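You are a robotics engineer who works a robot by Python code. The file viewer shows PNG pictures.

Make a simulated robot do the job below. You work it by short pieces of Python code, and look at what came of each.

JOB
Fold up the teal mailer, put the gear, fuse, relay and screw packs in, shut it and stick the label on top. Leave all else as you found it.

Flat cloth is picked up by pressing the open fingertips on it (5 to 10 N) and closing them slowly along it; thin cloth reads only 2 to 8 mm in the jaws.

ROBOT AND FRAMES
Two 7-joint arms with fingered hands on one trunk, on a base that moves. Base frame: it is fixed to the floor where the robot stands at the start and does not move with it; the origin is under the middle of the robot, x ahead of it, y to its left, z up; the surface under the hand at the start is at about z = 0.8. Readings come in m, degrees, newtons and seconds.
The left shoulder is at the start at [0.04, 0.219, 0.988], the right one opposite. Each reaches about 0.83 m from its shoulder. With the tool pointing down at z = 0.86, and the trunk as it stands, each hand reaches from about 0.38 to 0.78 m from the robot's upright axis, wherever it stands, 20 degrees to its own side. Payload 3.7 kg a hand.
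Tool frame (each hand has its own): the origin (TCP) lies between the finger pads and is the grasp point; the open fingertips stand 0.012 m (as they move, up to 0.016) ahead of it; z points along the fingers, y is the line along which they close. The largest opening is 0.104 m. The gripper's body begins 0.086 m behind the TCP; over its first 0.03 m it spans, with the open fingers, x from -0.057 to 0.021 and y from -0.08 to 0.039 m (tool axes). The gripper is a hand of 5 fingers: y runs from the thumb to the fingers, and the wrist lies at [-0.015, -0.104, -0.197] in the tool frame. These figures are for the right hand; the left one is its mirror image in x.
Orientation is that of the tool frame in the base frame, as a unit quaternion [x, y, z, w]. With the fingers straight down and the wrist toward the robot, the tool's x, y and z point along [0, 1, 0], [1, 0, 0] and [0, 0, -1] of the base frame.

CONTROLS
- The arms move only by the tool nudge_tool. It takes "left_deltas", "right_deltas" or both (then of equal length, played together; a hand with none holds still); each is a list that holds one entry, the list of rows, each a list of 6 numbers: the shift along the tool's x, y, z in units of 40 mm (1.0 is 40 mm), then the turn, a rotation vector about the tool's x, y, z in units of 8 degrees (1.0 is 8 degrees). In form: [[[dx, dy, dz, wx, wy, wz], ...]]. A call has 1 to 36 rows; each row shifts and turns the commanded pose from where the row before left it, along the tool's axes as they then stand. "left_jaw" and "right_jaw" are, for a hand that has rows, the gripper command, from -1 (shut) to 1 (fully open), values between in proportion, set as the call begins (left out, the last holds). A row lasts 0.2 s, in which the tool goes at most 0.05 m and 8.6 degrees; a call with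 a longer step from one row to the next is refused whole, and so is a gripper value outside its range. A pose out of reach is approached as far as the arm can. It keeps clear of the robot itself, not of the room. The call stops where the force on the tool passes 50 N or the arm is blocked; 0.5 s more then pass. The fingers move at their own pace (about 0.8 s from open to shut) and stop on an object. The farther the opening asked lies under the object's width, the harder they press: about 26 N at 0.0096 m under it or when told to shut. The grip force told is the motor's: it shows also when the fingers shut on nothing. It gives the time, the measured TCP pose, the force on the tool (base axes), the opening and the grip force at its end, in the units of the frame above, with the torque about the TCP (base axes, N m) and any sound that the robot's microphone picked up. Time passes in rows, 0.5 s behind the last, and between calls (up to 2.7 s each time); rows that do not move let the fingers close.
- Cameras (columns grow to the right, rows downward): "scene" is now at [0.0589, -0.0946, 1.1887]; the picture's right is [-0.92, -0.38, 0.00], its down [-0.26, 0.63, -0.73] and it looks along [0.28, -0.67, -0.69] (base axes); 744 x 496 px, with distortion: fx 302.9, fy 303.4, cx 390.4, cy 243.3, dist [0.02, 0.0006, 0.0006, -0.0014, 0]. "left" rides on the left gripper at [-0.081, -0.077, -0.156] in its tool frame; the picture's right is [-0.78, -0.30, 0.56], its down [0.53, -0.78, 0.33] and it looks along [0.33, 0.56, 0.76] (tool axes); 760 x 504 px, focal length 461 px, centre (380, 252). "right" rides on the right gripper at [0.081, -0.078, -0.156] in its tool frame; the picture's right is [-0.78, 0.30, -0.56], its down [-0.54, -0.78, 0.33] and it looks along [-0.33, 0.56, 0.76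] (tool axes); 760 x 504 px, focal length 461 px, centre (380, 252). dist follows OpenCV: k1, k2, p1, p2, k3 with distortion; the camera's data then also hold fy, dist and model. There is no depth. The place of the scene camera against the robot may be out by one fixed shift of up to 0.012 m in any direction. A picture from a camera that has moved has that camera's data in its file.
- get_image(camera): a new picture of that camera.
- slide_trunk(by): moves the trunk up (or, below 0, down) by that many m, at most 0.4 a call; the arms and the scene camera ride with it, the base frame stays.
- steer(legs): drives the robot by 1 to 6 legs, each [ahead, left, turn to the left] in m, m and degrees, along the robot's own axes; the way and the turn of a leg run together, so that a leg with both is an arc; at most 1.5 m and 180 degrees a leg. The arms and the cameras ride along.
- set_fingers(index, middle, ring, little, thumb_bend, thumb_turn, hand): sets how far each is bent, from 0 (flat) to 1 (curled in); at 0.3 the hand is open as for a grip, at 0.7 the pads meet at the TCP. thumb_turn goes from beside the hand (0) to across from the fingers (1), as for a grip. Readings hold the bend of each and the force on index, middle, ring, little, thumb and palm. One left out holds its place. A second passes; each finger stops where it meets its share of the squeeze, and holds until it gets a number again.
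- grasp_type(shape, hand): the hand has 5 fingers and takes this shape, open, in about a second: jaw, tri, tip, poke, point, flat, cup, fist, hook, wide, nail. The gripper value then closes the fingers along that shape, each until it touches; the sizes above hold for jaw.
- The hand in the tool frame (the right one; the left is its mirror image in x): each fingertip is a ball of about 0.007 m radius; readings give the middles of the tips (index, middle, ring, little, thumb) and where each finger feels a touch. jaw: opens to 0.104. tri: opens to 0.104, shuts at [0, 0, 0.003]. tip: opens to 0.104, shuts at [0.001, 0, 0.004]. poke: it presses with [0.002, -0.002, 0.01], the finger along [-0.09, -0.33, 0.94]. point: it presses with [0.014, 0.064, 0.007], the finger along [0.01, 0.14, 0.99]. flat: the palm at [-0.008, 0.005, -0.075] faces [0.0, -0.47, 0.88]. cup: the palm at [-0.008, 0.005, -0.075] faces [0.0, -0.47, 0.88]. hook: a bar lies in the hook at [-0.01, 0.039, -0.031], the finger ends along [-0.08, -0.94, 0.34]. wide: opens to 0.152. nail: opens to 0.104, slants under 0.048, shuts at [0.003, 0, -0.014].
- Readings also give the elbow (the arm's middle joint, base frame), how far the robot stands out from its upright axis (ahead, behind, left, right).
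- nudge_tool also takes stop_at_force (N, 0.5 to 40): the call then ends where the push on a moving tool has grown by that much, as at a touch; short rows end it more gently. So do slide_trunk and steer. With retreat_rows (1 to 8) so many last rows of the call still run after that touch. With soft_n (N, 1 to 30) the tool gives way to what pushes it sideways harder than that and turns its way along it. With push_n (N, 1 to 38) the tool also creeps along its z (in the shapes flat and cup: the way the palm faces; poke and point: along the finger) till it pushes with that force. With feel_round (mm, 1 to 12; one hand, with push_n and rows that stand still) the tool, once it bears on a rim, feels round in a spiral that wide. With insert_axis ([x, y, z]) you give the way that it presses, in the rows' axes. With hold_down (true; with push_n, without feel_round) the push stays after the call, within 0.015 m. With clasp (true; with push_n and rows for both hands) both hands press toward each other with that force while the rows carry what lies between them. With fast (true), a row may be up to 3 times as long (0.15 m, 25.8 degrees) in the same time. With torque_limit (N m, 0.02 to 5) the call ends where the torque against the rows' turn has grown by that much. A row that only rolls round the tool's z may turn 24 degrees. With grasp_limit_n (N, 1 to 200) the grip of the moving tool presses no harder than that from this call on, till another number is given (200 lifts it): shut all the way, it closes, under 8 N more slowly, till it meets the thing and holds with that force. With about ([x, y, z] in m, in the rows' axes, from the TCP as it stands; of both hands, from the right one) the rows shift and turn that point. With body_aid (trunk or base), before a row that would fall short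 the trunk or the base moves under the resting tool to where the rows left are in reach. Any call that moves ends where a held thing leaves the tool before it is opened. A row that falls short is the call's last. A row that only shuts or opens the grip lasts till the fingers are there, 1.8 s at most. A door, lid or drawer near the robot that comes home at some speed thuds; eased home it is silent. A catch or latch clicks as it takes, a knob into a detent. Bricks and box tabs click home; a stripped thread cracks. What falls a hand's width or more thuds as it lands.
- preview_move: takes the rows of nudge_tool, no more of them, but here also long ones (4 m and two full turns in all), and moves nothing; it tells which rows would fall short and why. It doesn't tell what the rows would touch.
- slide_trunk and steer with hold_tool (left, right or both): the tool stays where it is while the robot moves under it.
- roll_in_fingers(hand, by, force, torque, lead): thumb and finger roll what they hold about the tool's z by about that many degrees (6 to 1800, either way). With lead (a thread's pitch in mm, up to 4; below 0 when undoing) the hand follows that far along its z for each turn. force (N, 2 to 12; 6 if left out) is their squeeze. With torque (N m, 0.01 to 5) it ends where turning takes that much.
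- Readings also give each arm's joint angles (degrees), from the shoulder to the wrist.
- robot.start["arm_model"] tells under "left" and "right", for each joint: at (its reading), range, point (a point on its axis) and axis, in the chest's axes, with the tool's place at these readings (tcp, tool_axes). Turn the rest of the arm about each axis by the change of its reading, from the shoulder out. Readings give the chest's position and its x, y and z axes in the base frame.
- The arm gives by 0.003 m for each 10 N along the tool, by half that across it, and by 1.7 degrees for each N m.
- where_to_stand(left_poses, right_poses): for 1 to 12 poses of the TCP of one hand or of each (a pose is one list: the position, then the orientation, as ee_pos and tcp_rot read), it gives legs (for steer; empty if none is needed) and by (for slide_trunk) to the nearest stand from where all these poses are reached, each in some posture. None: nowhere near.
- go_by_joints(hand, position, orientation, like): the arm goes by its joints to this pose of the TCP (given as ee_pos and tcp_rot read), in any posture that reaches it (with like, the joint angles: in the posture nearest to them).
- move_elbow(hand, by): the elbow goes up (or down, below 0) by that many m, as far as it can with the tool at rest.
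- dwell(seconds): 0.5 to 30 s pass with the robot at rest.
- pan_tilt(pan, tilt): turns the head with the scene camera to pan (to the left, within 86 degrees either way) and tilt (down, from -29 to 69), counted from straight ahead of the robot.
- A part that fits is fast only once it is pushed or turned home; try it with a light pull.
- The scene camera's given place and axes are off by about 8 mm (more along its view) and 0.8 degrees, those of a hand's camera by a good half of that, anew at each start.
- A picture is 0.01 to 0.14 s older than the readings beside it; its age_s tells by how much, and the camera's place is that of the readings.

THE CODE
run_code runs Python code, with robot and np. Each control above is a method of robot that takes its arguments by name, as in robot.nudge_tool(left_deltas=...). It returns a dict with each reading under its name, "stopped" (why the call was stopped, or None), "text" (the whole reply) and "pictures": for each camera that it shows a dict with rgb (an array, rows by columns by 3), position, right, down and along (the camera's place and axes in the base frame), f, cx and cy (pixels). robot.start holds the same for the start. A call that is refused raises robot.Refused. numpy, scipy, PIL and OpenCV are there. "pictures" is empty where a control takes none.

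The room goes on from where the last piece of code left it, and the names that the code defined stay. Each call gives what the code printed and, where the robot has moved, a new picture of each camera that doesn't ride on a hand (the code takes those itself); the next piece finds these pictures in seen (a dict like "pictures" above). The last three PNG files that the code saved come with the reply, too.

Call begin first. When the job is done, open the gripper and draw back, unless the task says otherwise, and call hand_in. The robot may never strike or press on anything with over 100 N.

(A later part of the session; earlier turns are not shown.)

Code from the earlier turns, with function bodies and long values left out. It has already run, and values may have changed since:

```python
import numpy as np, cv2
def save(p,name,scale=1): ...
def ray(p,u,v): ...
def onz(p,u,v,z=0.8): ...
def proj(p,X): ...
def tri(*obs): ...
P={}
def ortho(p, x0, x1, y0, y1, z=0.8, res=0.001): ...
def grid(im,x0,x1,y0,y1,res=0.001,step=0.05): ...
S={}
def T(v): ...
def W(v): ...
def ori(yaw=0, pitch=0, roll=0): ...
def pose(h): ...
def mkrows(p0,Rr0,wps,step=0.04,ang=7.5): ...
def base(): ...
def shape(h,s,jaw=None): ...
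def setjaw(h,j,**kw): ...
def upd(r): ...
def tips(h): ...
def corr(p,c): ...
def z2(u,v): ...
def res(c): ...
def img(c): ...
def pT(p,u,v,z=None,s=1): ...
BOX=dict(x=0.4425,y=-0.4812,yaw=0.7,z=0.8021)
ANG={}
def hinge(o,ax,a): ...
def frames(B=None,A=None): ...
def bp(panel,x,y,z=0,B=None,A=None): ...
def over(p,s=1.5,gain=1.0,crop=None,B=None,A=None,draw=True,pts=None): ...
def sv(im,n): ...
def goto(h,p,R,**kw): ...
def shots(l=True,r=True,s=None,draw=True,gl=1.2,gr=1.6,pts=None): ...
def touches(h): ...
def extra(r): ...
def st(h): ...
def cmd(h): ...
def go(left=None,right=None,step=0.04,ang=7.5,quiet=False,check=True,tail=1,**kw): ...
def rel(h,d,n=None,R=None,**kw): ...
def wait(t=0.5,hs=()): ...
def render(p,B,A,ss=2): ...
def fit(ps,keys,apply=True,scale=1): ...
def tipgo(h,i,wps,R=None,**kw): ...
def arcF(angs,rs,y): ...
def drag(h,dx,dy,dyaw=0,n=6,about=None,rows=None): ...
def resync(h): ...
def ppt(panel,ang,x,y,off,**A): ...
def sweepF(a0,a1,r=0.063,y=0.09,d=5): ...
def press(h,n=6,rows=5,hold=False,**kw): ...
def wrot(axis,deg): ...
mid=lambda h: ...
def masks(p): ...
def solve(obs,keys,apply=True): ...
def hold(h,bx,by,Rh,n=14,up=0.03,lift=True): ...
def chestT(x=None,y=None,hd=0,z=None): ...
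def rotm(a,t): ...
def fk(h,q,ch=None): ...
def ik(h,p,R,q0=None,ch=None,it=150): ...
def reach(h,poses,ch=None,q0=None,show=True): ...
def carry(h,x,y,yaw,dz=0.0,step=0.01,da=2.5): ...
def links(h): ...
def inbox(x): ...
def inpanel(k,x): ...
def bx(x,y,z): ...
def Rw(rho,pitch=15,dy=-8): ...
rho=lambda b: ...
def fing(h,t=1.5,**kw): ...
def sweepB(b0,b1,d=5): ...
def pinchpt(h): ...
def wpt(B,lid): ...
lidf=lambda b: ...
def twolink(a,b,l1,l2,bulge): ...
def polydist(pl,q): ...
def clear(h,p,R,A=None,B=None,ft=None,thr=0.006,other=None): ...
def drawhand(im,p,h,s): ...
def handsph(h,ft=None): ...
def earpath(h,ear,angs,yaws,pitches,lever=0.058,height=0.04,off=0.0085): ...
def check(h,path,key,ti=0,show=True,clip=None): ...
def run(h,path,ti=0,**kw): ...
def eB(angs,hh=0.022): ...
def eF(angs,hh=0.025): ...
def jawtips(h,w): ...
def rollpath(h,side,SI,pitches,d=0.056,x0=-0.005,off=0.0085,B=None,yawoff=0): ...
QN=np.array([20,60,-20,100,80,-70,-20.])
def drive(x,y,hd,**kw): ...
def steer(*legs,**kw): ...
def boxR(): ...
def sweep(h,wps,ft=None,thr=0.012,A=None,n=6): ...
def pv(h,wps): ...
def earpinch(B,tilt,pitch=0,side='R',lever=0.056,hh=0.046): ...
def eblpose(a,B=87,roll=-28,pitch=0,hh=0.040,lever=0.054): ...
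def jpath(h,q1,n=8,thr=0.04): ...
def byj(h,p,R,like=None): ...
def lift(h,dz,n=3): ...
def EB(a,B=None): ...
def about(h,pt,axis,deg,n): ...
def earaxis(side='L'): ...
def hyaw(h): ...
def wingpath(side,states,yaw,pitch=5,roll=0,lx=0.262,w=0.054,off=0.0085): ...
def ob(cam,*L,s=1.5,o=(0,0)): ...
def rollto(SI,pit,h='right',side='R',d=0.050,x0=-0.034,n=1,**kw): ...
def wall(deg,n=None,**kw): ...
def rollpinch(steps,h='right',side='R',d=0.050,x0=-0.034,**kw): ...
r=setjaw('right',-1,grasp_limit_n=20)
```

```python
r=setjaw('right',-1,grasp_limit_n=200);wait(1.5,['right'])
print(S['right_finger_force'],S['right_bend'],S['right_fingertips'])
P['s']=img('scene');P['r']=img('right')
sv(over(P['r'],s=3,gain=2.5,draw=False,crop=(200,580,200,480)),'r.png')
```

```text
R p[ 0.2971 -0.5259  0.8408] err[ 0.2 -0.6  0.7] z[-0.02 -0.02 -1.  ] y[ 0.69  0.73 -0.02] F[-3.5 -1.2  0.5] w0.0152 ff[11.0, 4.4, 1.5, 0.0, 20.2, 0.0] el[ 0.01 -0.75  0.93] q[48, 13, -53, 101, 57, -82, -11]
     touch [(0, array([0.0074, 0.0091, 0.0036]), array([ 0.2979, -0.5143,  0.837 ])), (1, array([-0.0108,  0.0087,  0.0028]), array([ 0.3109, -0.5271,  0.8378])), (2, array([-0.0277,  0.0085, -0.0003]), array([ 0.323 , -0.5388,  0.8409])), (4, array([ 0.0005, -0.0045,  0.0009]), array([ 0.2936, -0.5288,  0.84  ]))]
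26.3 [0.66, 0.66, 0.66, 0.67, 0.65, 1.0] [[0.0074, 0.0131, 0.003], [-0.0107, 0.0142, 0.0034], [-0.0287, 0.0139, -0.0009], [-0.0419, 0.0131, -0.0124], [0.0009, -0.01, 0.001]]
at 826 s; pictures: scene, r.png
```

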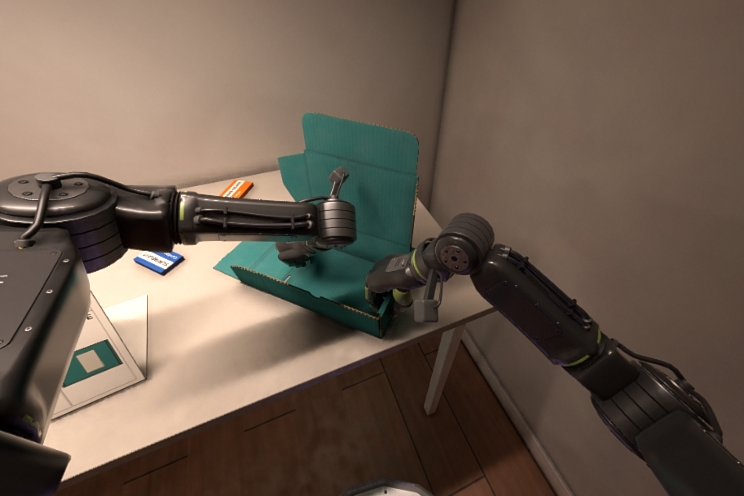

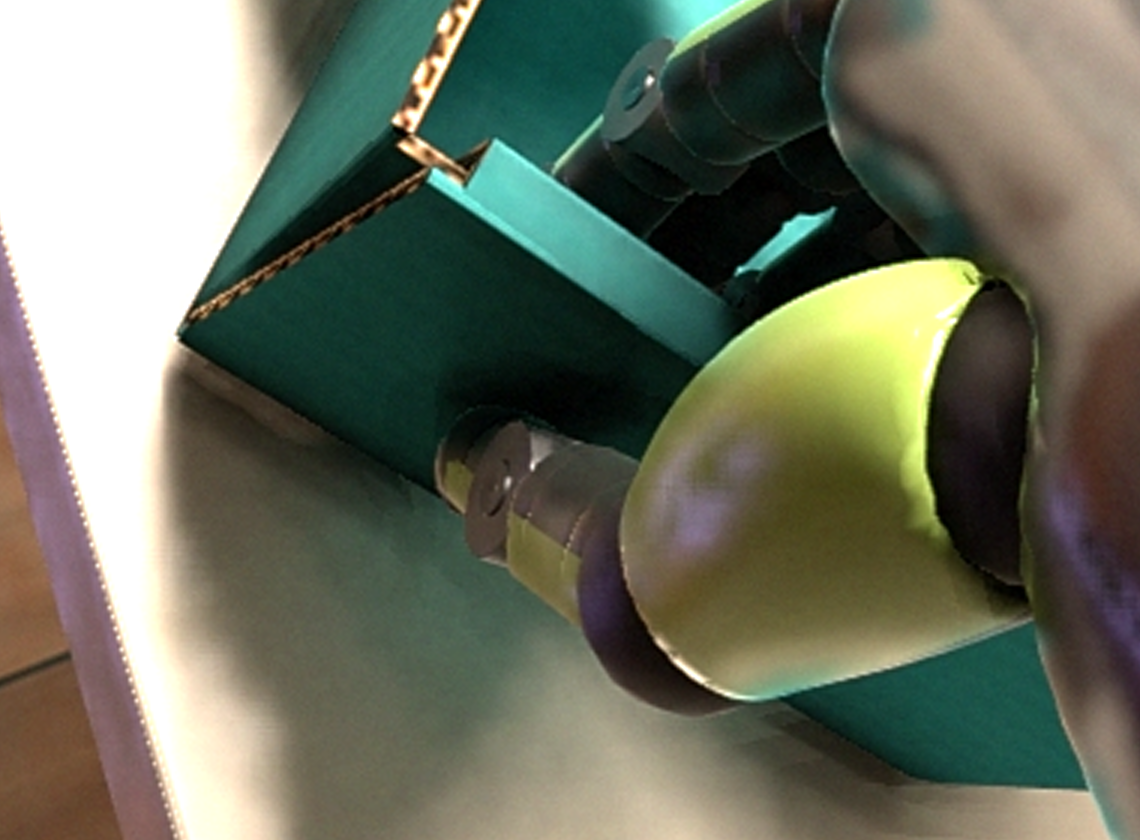

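```python
yb=boxR()[:,1]
rel('right',-yb*0.003,2)
for i in range(3):
    wait(1.5);t=S['right_touch'];print(S['right_width'],S['right_finger forces'],t[0],t[4],np.round(T(S['right_mean force']),1))
shots(1,1,s=(250,550,180,380))
```

```text
R p[ 0.2963 -0.5275  0.8392] err[ 1.5  0.  -0.9] z[-0.02 -0.02 -1.  ] y[ 0.69  0.73 -0.02] F[-2.   0.1  0.1] w0.0103 ff[11.3, 5.1, 1.3, 2.1, 21.3, 0.0] el[ 0.01 -0.75  0.92] q[48, 13, -53, 101, 57, -82, -11]
     touch [(0, array([0.0072, 0.0065, 0.0032]), array([ 0.2955, -0.5179,  0.8358])), (1, array([-0.0112,  0.007 ,  0.0032]), array([ 0.3092, -0.5302,  0.8358])), (2, array([-0.0266,  0.0061, -0.0013]), array([ 0.3199, -0.5413,  0.8404])), (3, array([-0.0431,  0.0064, -0.0115]), array([ 0.3322, -0.5522,  0.8506])), (4, array([ 0.0009, -0.0034,  0.0007]), array([ 0.2933, -0.5294,  0.8386]))]
0.0102 [11.2, 4.9, 1.8, 1.4, 21.7, 0.0] [0.0044, 0.0069, 0.0029] [0.0003, -0.0023, 0.001] [-2.5 -0.4  0.1]
0.0102 [11.1, 4.9, 1.8, 1.3, 21.5, 0.0] [0.004, 0.0076, 0.0031] [0.0, -0.003, 0.001] [-3.3 -0.8 -0.1]
0.0104 [11.8, 4.4, 2.3, 1.6, 22.3, 0.1] [0.0066, 0.0074, 0.0037] [-0.0006, -0.0029, 0.0007] [-2.2 -0.4  0.1]
at 832 s; pictures: scene, l.png, r.png, s.png
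```

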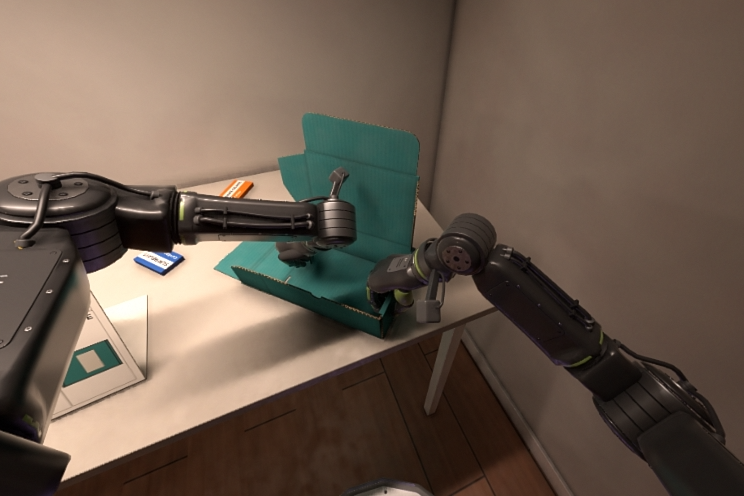

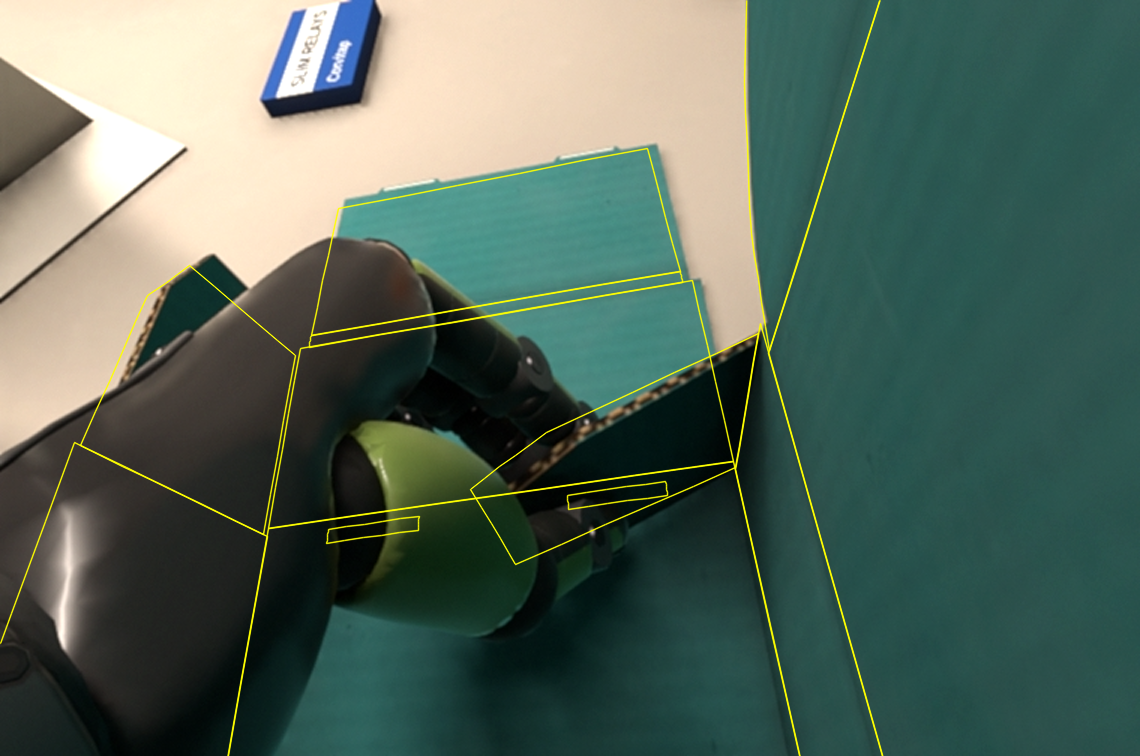

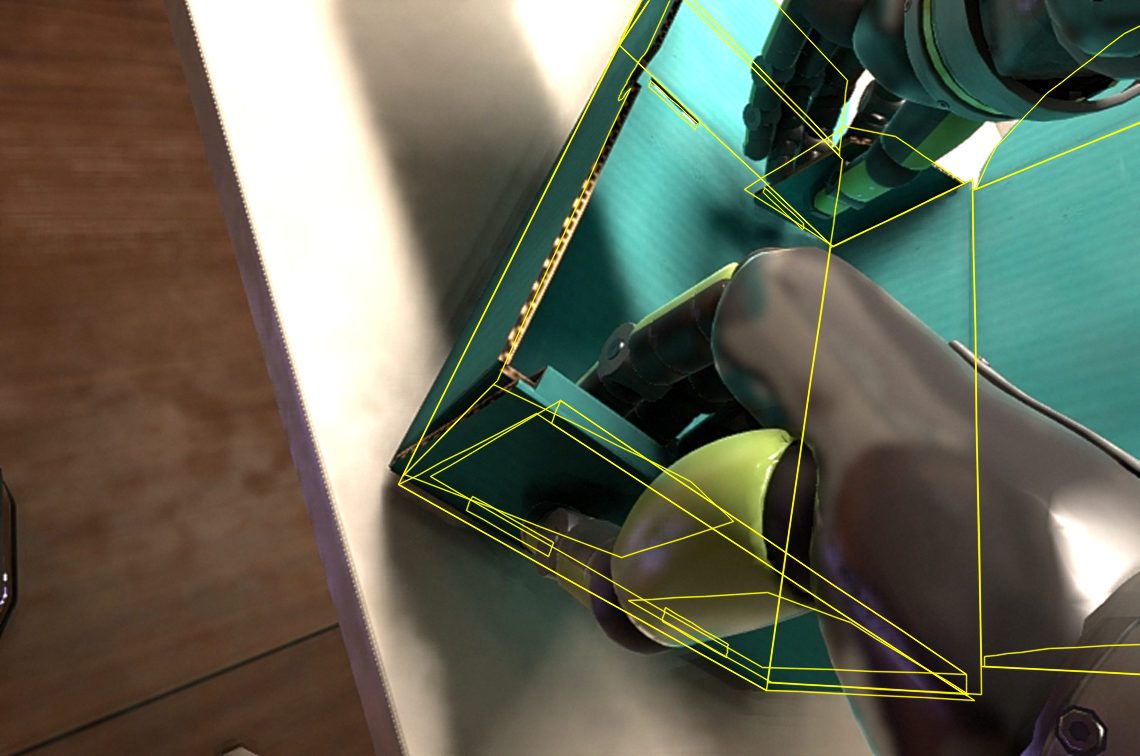

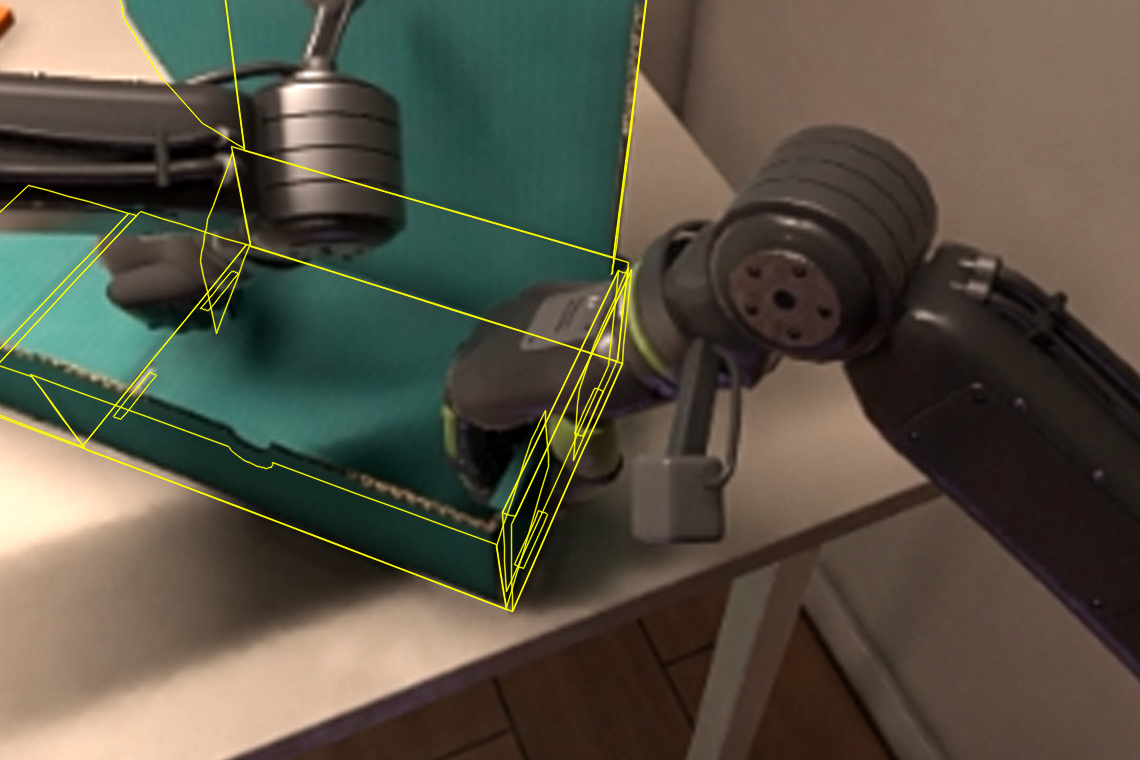

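```python
for j in (-0.7,-0.5,-0.2):
    setjaw('right',j);wait(0.7);print(S['right_width'],S['right_finger forces'])
rel('right',[0,0,0.075],4)
st('left')
shots(1,1,s=(250,550,180,380),draw=False)
```

```text
>> ['heard: click, click']
0.0173 [0.6, 0.4, 0.1, 0.1, 2.5, 0.0]
   >> ['heard: click, click']
0.0256 [0.0, 0.0, 0.0, 0.1, 0.0, 0.0]
0.0387 [0.0, 0.0, 0.0, 0.0, 0.0, 0.1]
R p[ 0.296  -0.527   0.9149] err[ 1.2  0.5 -0.2] z[-0.02 -0.02 -1.  ] y[ 0.69  0.72 -0.03] F[-0.1 -0.  -0.2] w0.0387 ff[0.1, 0.1, 0.0, 0.1, 0.0, 0.0] el[ 0.03 -0.76  0.96] q[56, 12, -50, 103, 63, -88, -5]
L p[ 0.5089 -0.4203  0.8391] err[ 1.8  3.4 -0.7] z[ 0.38 -0.21 -0.9 ] y[0.5  0.87 0.01] F[-0.7  0.4  0.4] w0.0 ff[13.4, 5.9, 2.3, 0.0, 21.1, 0.0] el[ 0.36 -0.18  1.11] q[88, 36, -108, 98, 49, -98, 165]
     touch [(0, array([-0.0071, -0.0008,  0.003 ]), array([ 0.5151, -0.4249,  0.8395])), (1, array([ 0.0098, -0.0023,  0.0039]), array([ 0.5016, -0.4187,  0.8313])), (2, array([ 0.0265, -0.005 , -0.0017]), array([ 0.4851, -0.4123,  0.8291])), (4, array([ 0.0002, -0.0037,  0.0018]), array([ 0.5075, -0.4238,  0.8374]))]
at 839 s; pictures: scene, l.png, r.png, s.png
```

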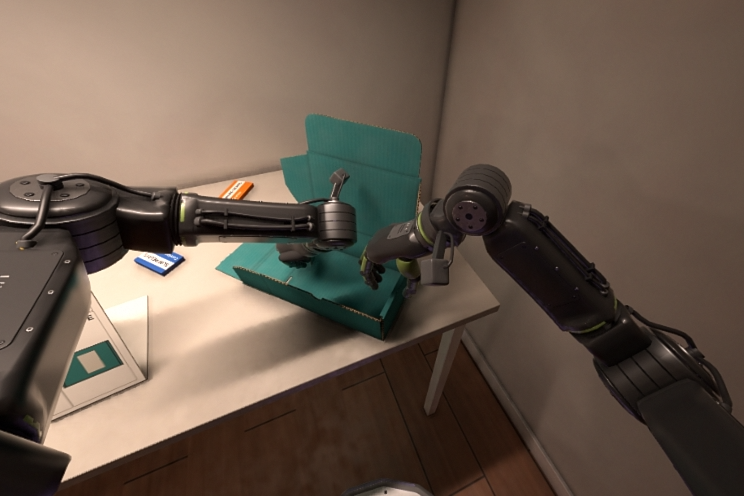

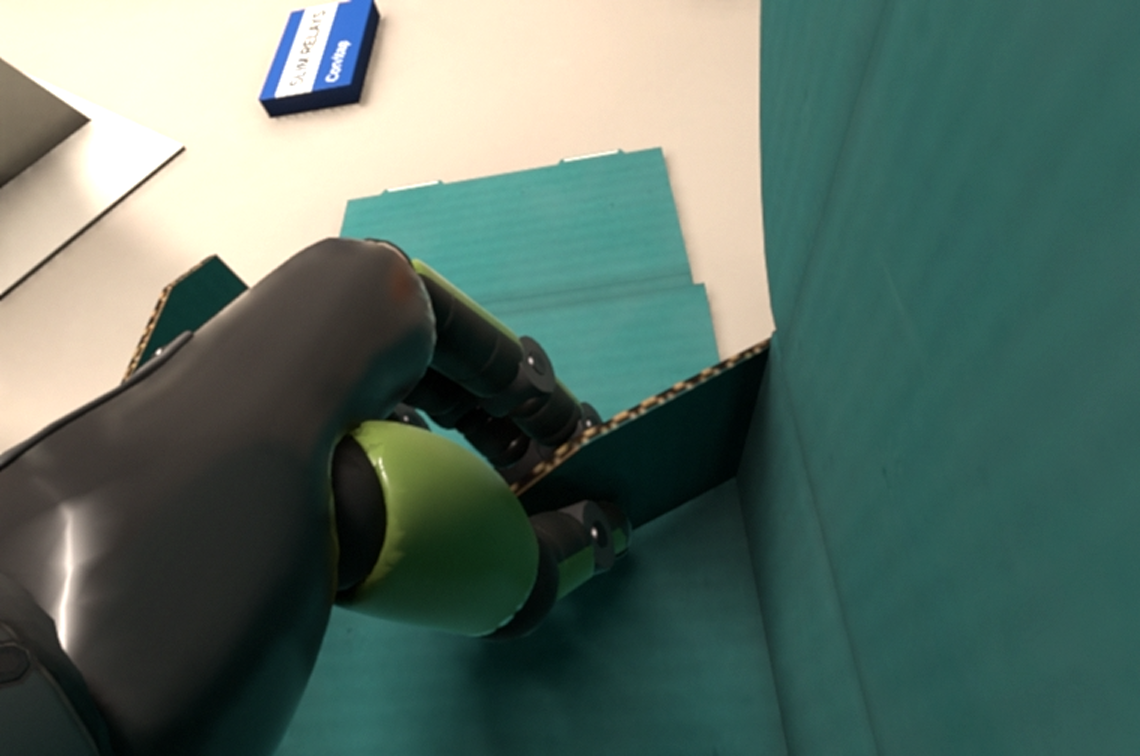

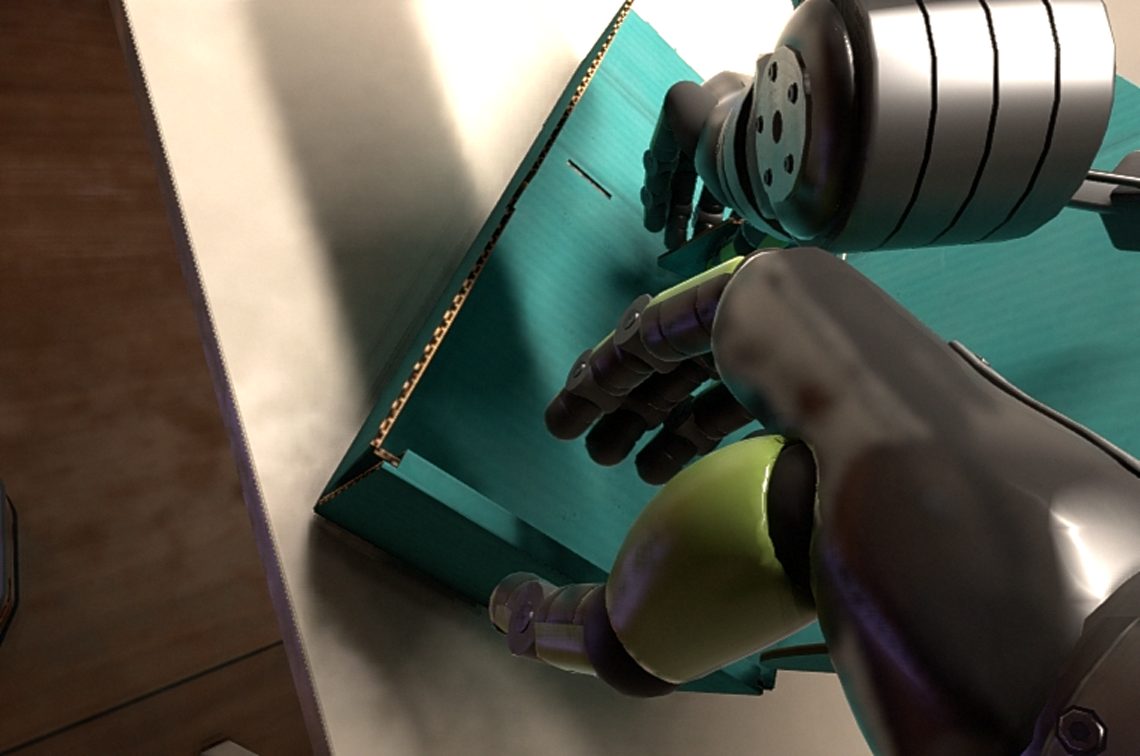

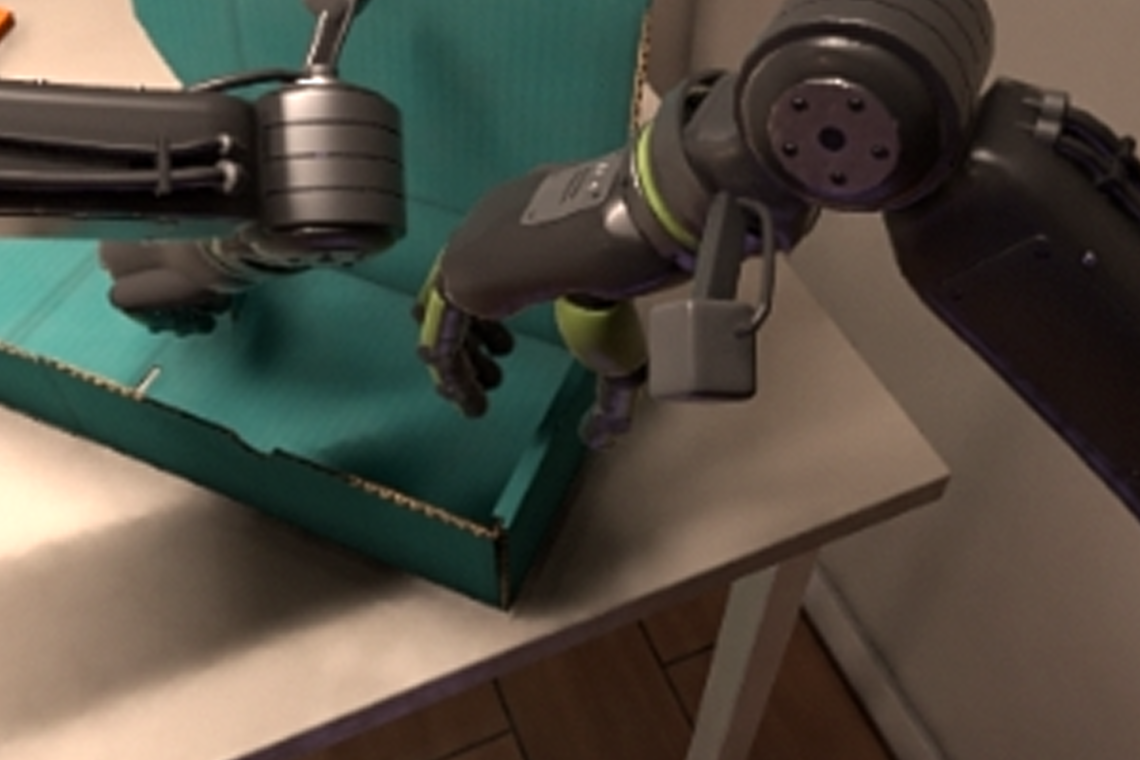

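```python
wps=[(np.array([0.26,-0.54,0.95]),ori(30,5)),(np.array([0.27,-0.52,0.97]),ori(-20,0))]
print(sweep('right',wps),pv('right',wps))
go(right=wps[:1]);P['s']=img('scene');P['r']=img('right')
sv(over(P['r'],gain=2.0,draw=False),'r.png')
rel('right',[-0.05,-0.12,0.02],4)
P['s']=img('scene')
sv(over(P['s'],s=7,gain=2.2,draw=False,crop=(310,460,240,350)),'s.png')
sv(over(P['s'],s=7,gain=2.2,draw=True,crop=(310,460,240,350)),'s2.png')
```

```text
{'OTHER:f1/wrist': (13, 0)} every row is in reach
R p[ 0.2601 -0.5405  0.9513] err[ 0.1 -0.5  1.3] z[ 0.07  0.04 -1.  ] y[0.87 0.49 0.08] F[-0.8  0.4 -0.8] w0.0387 ff[0.0, 0.0, 0.0, 0.0, 0.0, 0.0] el[ 0.01 -0.78  0.95] q[54, 17, -46, 121, 54, -92, 16]
R p[ 0.2101 -0.6595  0.9726] err[0.1 0.5 2.6] z[ 0.07  0.04 -1.  ] y[0.87 0.49 0.08] F[-0.2 -0.4 -1. ] w0.0387 ff[0.1, 0.0, 0.0, 0.1, 0.0, 0.1] el[-0.08 -0.84  0.97] q[50, 36, -30, 124, 73, -91, 4]
at 841 s; pictures: scene, r.png, s.png, s2.png
```

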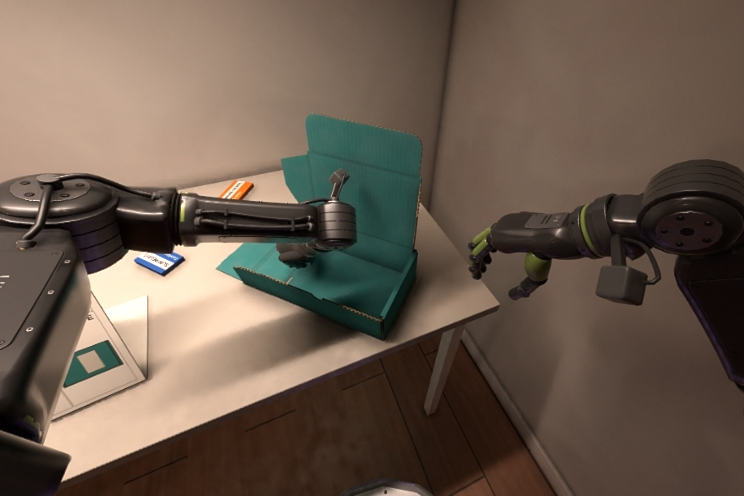

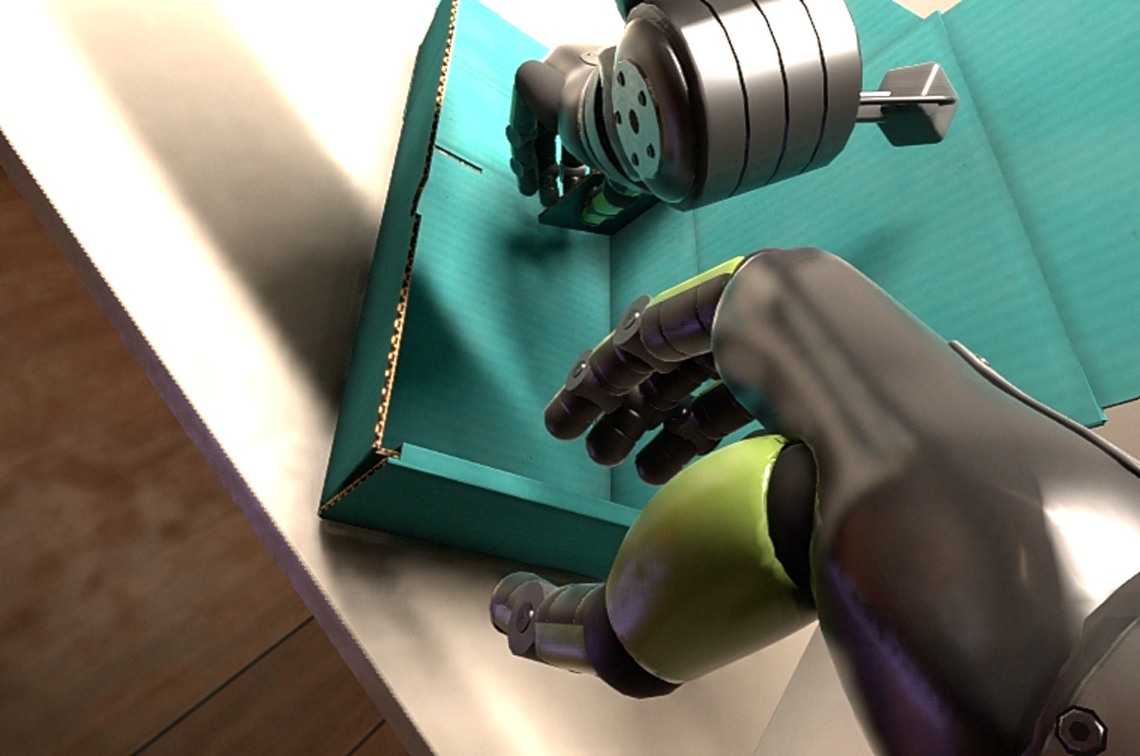

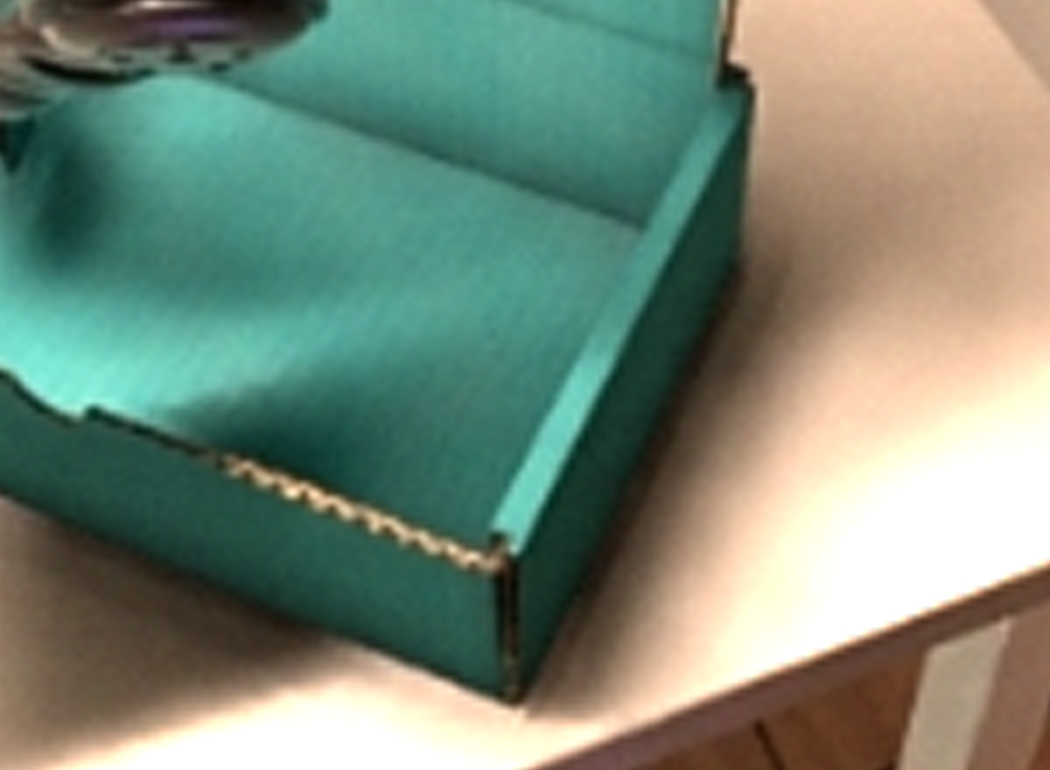

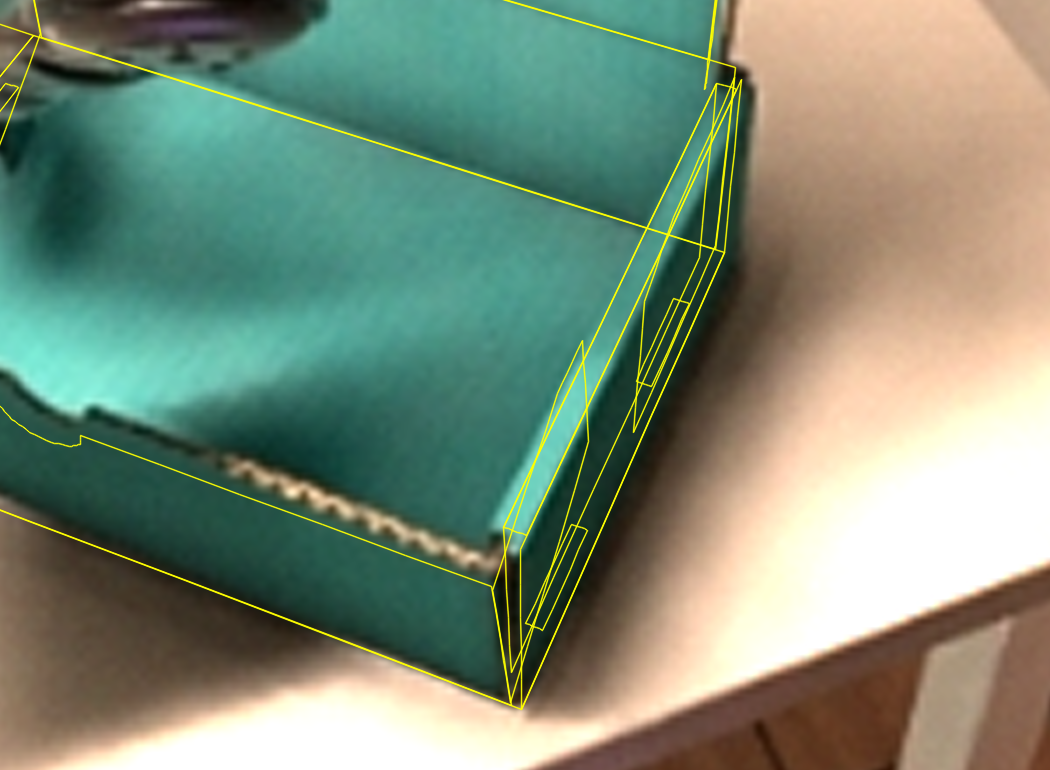

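```python
ANG.update(SR=90,IR=180,B=87,F=86,wR=76,lid=-2)
setjaw('left',-0.7);wait(0.5);setjaw('left',-0.25);wait(0.7,['left'])
p,R=cmd('left')
wps=[(p-R[:,2]*0.075,R),(p-R[:,2]*0.075+[-0.05,0.07,0.05],ori(30,0,-15)),(np.array([0.30,-0.24,0.99]),ori(-30,0))]
ANG['eBL']=85
print(sweep('left',wps,thr=0.006),pv('left',wps))
go(left=wps[:1]);go(left=wps[1:])
P['s']=img('scene');fit([P['s']],['x','y','yaw','B'])
shots(1,0,s=(150,600,60,400))
```

```text
L p[ 0.5085 -0.4208  0.8392] err[ 1.5  2.9 -0.6] z[ 0.38 -0.21 -0.9 ] y[0.5  0.87 0.01] F[0.  1.  0.1] w0.0386 ff[0.1, 0.0, 0.1, 0.0, 0.0, 0.1] el[ 0.36 -0.19  1.11] q[88, 36, -108, 98, 49, -98, 165]
{'f2/eBL': (3, 0), 'f0/eBL': (-8, 0), 'f1/eBL': (-7, 0)} left hand would fall short: row 11, 12, 13, 14, 15, 16 (row 11: joint 4 at its end (1 is at the shoulder); short by 0.006 m and 2.0 degrees; the last pose is in reach with the trunk moved by -0.1 m; with body_aid the robot looks f
L p[ 0.4814 -0.4049  0.9062] err[ 2.7  3.2 -1.3] z[ 0.38 -0.21 -0.9 ] y[0.5  0.87 0.01] F[-0.1  0.3  0.4] w0.0386 ff[0.0, 0.0, 0.1, 0.0, 0.1, 0.0] el[ 0.36 -0.16  1.14] q[94, 40, -103, 108, 54, -106, 164]
PREVIEW: left hand would fall short: row 9, 10, 11, 12, 13, 14 (row 9: joint 4 at its end (1 is at the shoulder); short by 0.007 m and 2.0 degrees; the last pose is in reach with the trunk moved by -0.1 m; with body_aid the robot looks for a place from which the rows are in reach)
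left fingertips at the last pose, as now bent (base frame): [[0.198, -0.357, 0.985], [0.211, -0.347, 0.985], [0.225, -0.337, 0.988], [0.238, -0.329, 1.0], [0.17, -0.312, 0.985]]
Traceback (most recent call last):
  File "code144", line 8, in <module>
    go(left=wps[:1]);go(left=wps[1:])
                     ~~^^^^^^^^^^^^^^
  File "code16", line 40, in go
    print('PREVIEW:',pv['text']); raise Exception('unreachable')
                                  ^^^^^^^^^^^^^^^^^^^^^^^^^^^^^^
Exception: unreachable
at 845 s; pictures: scene
```

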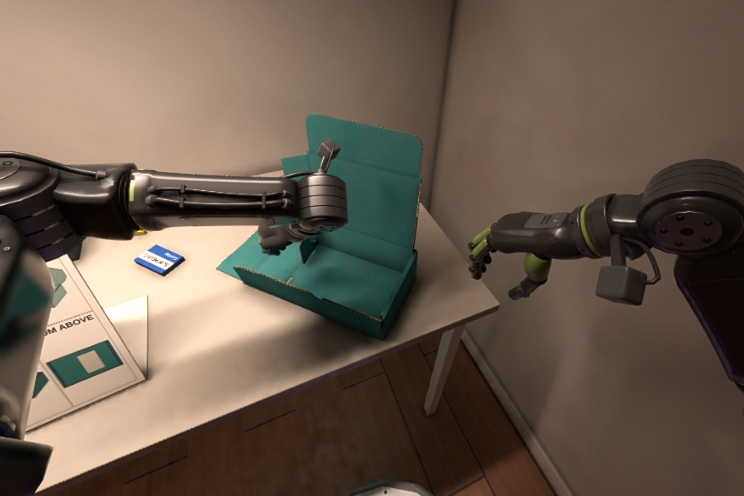

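```python
shots(True,True,(0,744,0,496))
st('left');st('right');base()
```

```text
L p[ 0.4814 -0.4049  0.9062] err[ 2.7  3.2 -1.3] z[ 0.38 -0.21 -0.9 ] y[0.5  0.87 0.01] F[-0.1  0.3  0.4] w0.0386 ff[0.0, 0.0, 0.1, 0.0, 0.1, 0.0] el[ 0.36 -0.16  1.14] q[94, 40, -103, 108, 54, -106, 164]
R p[ 0.2099 -0.6595  0.9727] err[-0.1  0.5  2.7] z[ 0.07  0.04 -1.  ] y[0.87 0.49 0.08] F[-0.1 -0.4 -0.6] w0.0387 ff[0.0, 0.0, 0.0, 0.0, 0.0, 0.1] el[-0.08 -0.84  0.97] q[50, 36, -30, 124, 73, -91, 4]
base [-0.0986 -0.37  ] -29.7 chest z 1.122 [0.541, 0.368, 0.479, 0.473]
at 845 s; pictures: l.png, r.png, s.png
```

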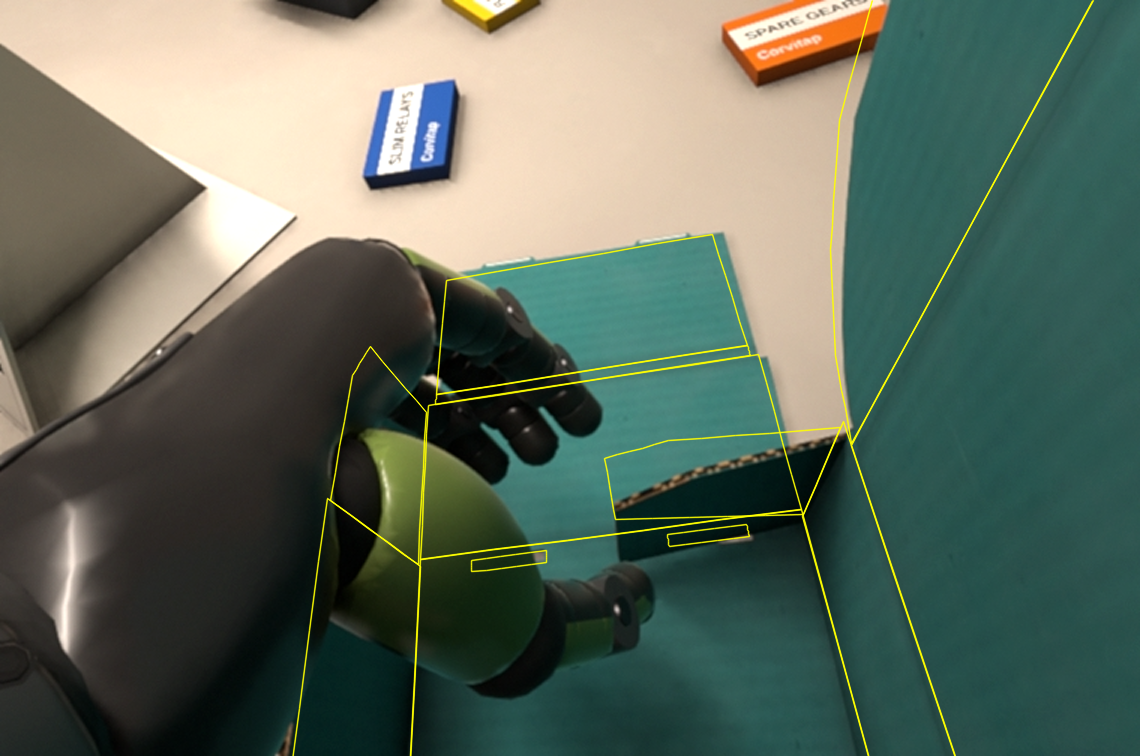

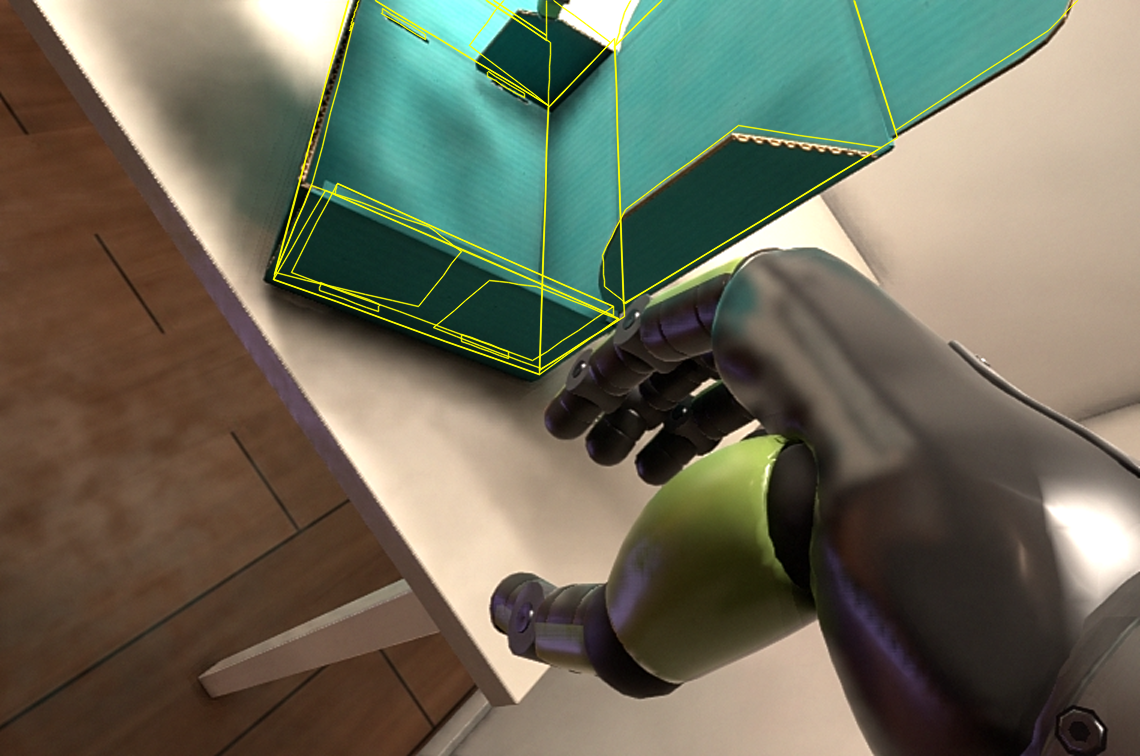

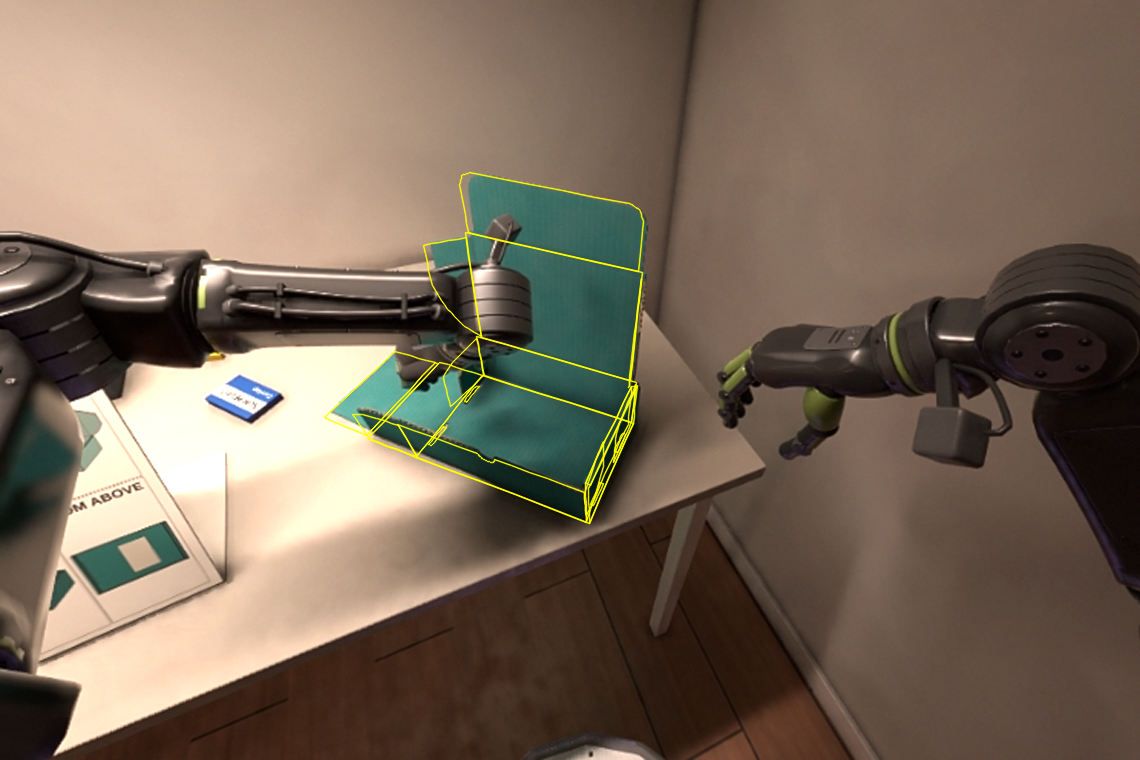

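```python
ANG['eBL']=98
p,R=cmd('left')
w=[(p+[0,0,0.05],R),(np.array([0.46,-0.30,1.05]),ori(35,15)),(np.array([0.45,-0.2,1.16]),ori(-10,35))]
print(pv('left',w),sweep('left',w,thr=0.02))
reach('left',w)
# mirrored roll from new stance
def Bx(x,y,yaw): return dict(x=x,y=y,yaw=yaw,z=0.8021)
SI=[(-9,0),(30,15),(50,17),(70,17),(88,20),(90,45),(90,84),(90,124),(90,164)];PIT=[72,68,62,52,40,25,16,6,-1]
for B,ch in ((Bx(0.39,-0.5,50),chestT(-0.18,-0.38,0,1.115)),(Bx(0.39,-0.5,65),chestT(-0.18,-0.38,0,1.115)),(Bx(0.39,-0.5,65),chestT(-0.18,-0.38,-15,1.115))):
    print(B,ch[0])
    path=rollpath('left','L',SI,PIT,d=0.05,x0=-0.034,B=B)
    t=jawtips('left',0.104)[1]
    reach('left',[(p-R@t,R) for p,R,a in path],ch=ch,q0=QN['left'] if isinstance(QN,dict) else QN)
```

```text
every row is in reach {}
   l err0.000 [  99   40 -100  109   59 -110  161] el [ 0.36 -0.16  1.16] wr [ 0.34 -0.45  1.13]
   l err0.000 [ 127   51 -116  119   68 -113  120] el [ 0.32 -0.08  1.24] wr [ 0.33 -0.37  1.21]
   l err0.000 [ 153   99 -110  138   56  -84   52] el [0.2  0.08 1.09] wr [ 0.26 -0.15  1.26]
{'x': 0.39, 'y': -0.5, 'yaw': 50, 'z': 0.8021} [-0.18  -0.38   1.115]
   l err0.000 [ -1  34 -63  91  39  53 -22] el [-0.14  0.01  0.84] wr [-0.01 -0.2   0.68]
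   l err0.000 [ -8  39 -51 118  53  29 -37] el [-0.16  0.03  0.86] wr [-0.   -0.21  0.8 ]
   l err0.000 [-18  21 -30 127  66  -3 -57] el [-0.22 -0.05  0.82] wr [ 0.02 -0.23  0.86]
   l err0.000 [-18  -7 -18 133  38 -41 -45] el [-0.22 -0.21  0.81] wr [ 0.05 -0.25  0.93]
   l err0.000 [ -7 -21 -19 132  17 -64 -35] el [-0.16 -0.28  0.82] wr [ 0.08 -0.28  0.99]
   l err0.000 [  9 -21 -23 126   4 -83 -21] el [-0.08 -0.28  0.83] wr [ 0.12 -0.31  1.04]
   l err0.000 [ 16 -21 -24 117   1 -89 -16] el [-0.04 -0.28  0.84] wr [ 0.15 -0.34  1.05]
   l err0.000 [ 19 -21 -25 111  -1 -96 -14] el [-0.03 -0.28  0.85] wr [ 0.17 -0.36  1.05]
   l err0.000 [  19  -20  -25  111   -2 -101  -14] el [-0.03 -0.28  0.84] wr [ 0.17 -0.36  1.04]
{'x': 0.39, 'y': -0.5, 'yaw': 65, 'z': 0.8021} [-0.18  -0.38   1.115]
   l err0.000 [-25   6 -39  88  12  47 -23] el [-0.26 -0.14  0.82] wr [-0.07 -0.32  0.68]
   l err0.000 [-32   4 -37 115  13  22 -30] el [-0.3  -0.15  0.84] wr [-0.06 -0.32  0.8 ]
   l err0.000 [-33  -5 -36 124  12   2 -34] el [-0.3  -0.2   0.84] wr [-0.04 -0.33  0.86]
   l err0.000 [-33 -21 -34 129   5 -22 -38] el [-0.28 -0.28  0.86] wr [-0.01 -0.35  0.93]
   l err0.000 [-14 -21 -39 128 -22 -49  -8] el [-0.19 -0.28  0.83] wr [ 0.04 -0.37  0.99]
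   l err0.000 [  7 -21 -40 123 -22 -79   3] el [-0.09 -0.28  0.83] wr [ 0.08 -0.39  1.04]
   l err0.000 [ 16 -21 -38 114 -18 -87   7] el [-0.05 -0.28  0.84] wr [ 0.12 -0.41  1.05]
   l err0.000 [ 20 -21 -37 108 -14 -94   9] el [-0.02 -0.28  0.85] wr [ 0.14 -0.42  1.05]
   l err0.000 [  19  -21  -37  108  -13 -100    9] el [-0.03 -0.28  0.85] wr [ 0.14 -0.42  1.04]
{'x': 0.39, 'y': -0.5, 'yaw': 65, 'z': 0.8021} [-0.18  -0.38   1.115]
   l err0.000 [-35  -1 -23  91   4  52 -19] el [-0.25 -0.15  0.84] wr [-0.07 -0.32  0.68]
   l err0.000 [-44  -3 -25 118   3  28 -24] el [-0.29 -0.15  0.87] wr [-0.06 -0.32  0.8 ]
   l err0.000 [-43  -9 -26 128   2   9 -27] el [-0.29 -0.18  0.87] wr [-0.04 -0.33  0.86]
   l err0.000 [-38 -21 -27 136  -5 -16 -28] el [-0.28 -0.25  0.87] wr [-0.01 -0.35  0.93]
   l err0.000 [-19 -21 -31 137 -27 -48  -6] el [-0.19 -0.28  0.83] wr [ 0.04 -0.37  0.99]
   l err0.000 [  1 -21 -30 133 -28 -79  -1] el [-0.09 -0.3   0.82] wr [ 0.08 -0.39  1.04]
   l err0.000 [ 10 -21 -26 126 -25 -89   1] el [-0.05 -0.31  0.83] wr [ 0.12 -0.41  1.05]
   l err0.000 [ 14 -21 -24 120 -22 -97   2] el [-0.03 -0.32  0.83] wr [ 0.14 -0.42  1.05]
   l err0.000 [  13  -21  -24  120  -22 -103    2] el [-0.04 -0.32  0.83] wr [ 0.14 -0.42  1.04]
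at 845 s; pictures: scene
```

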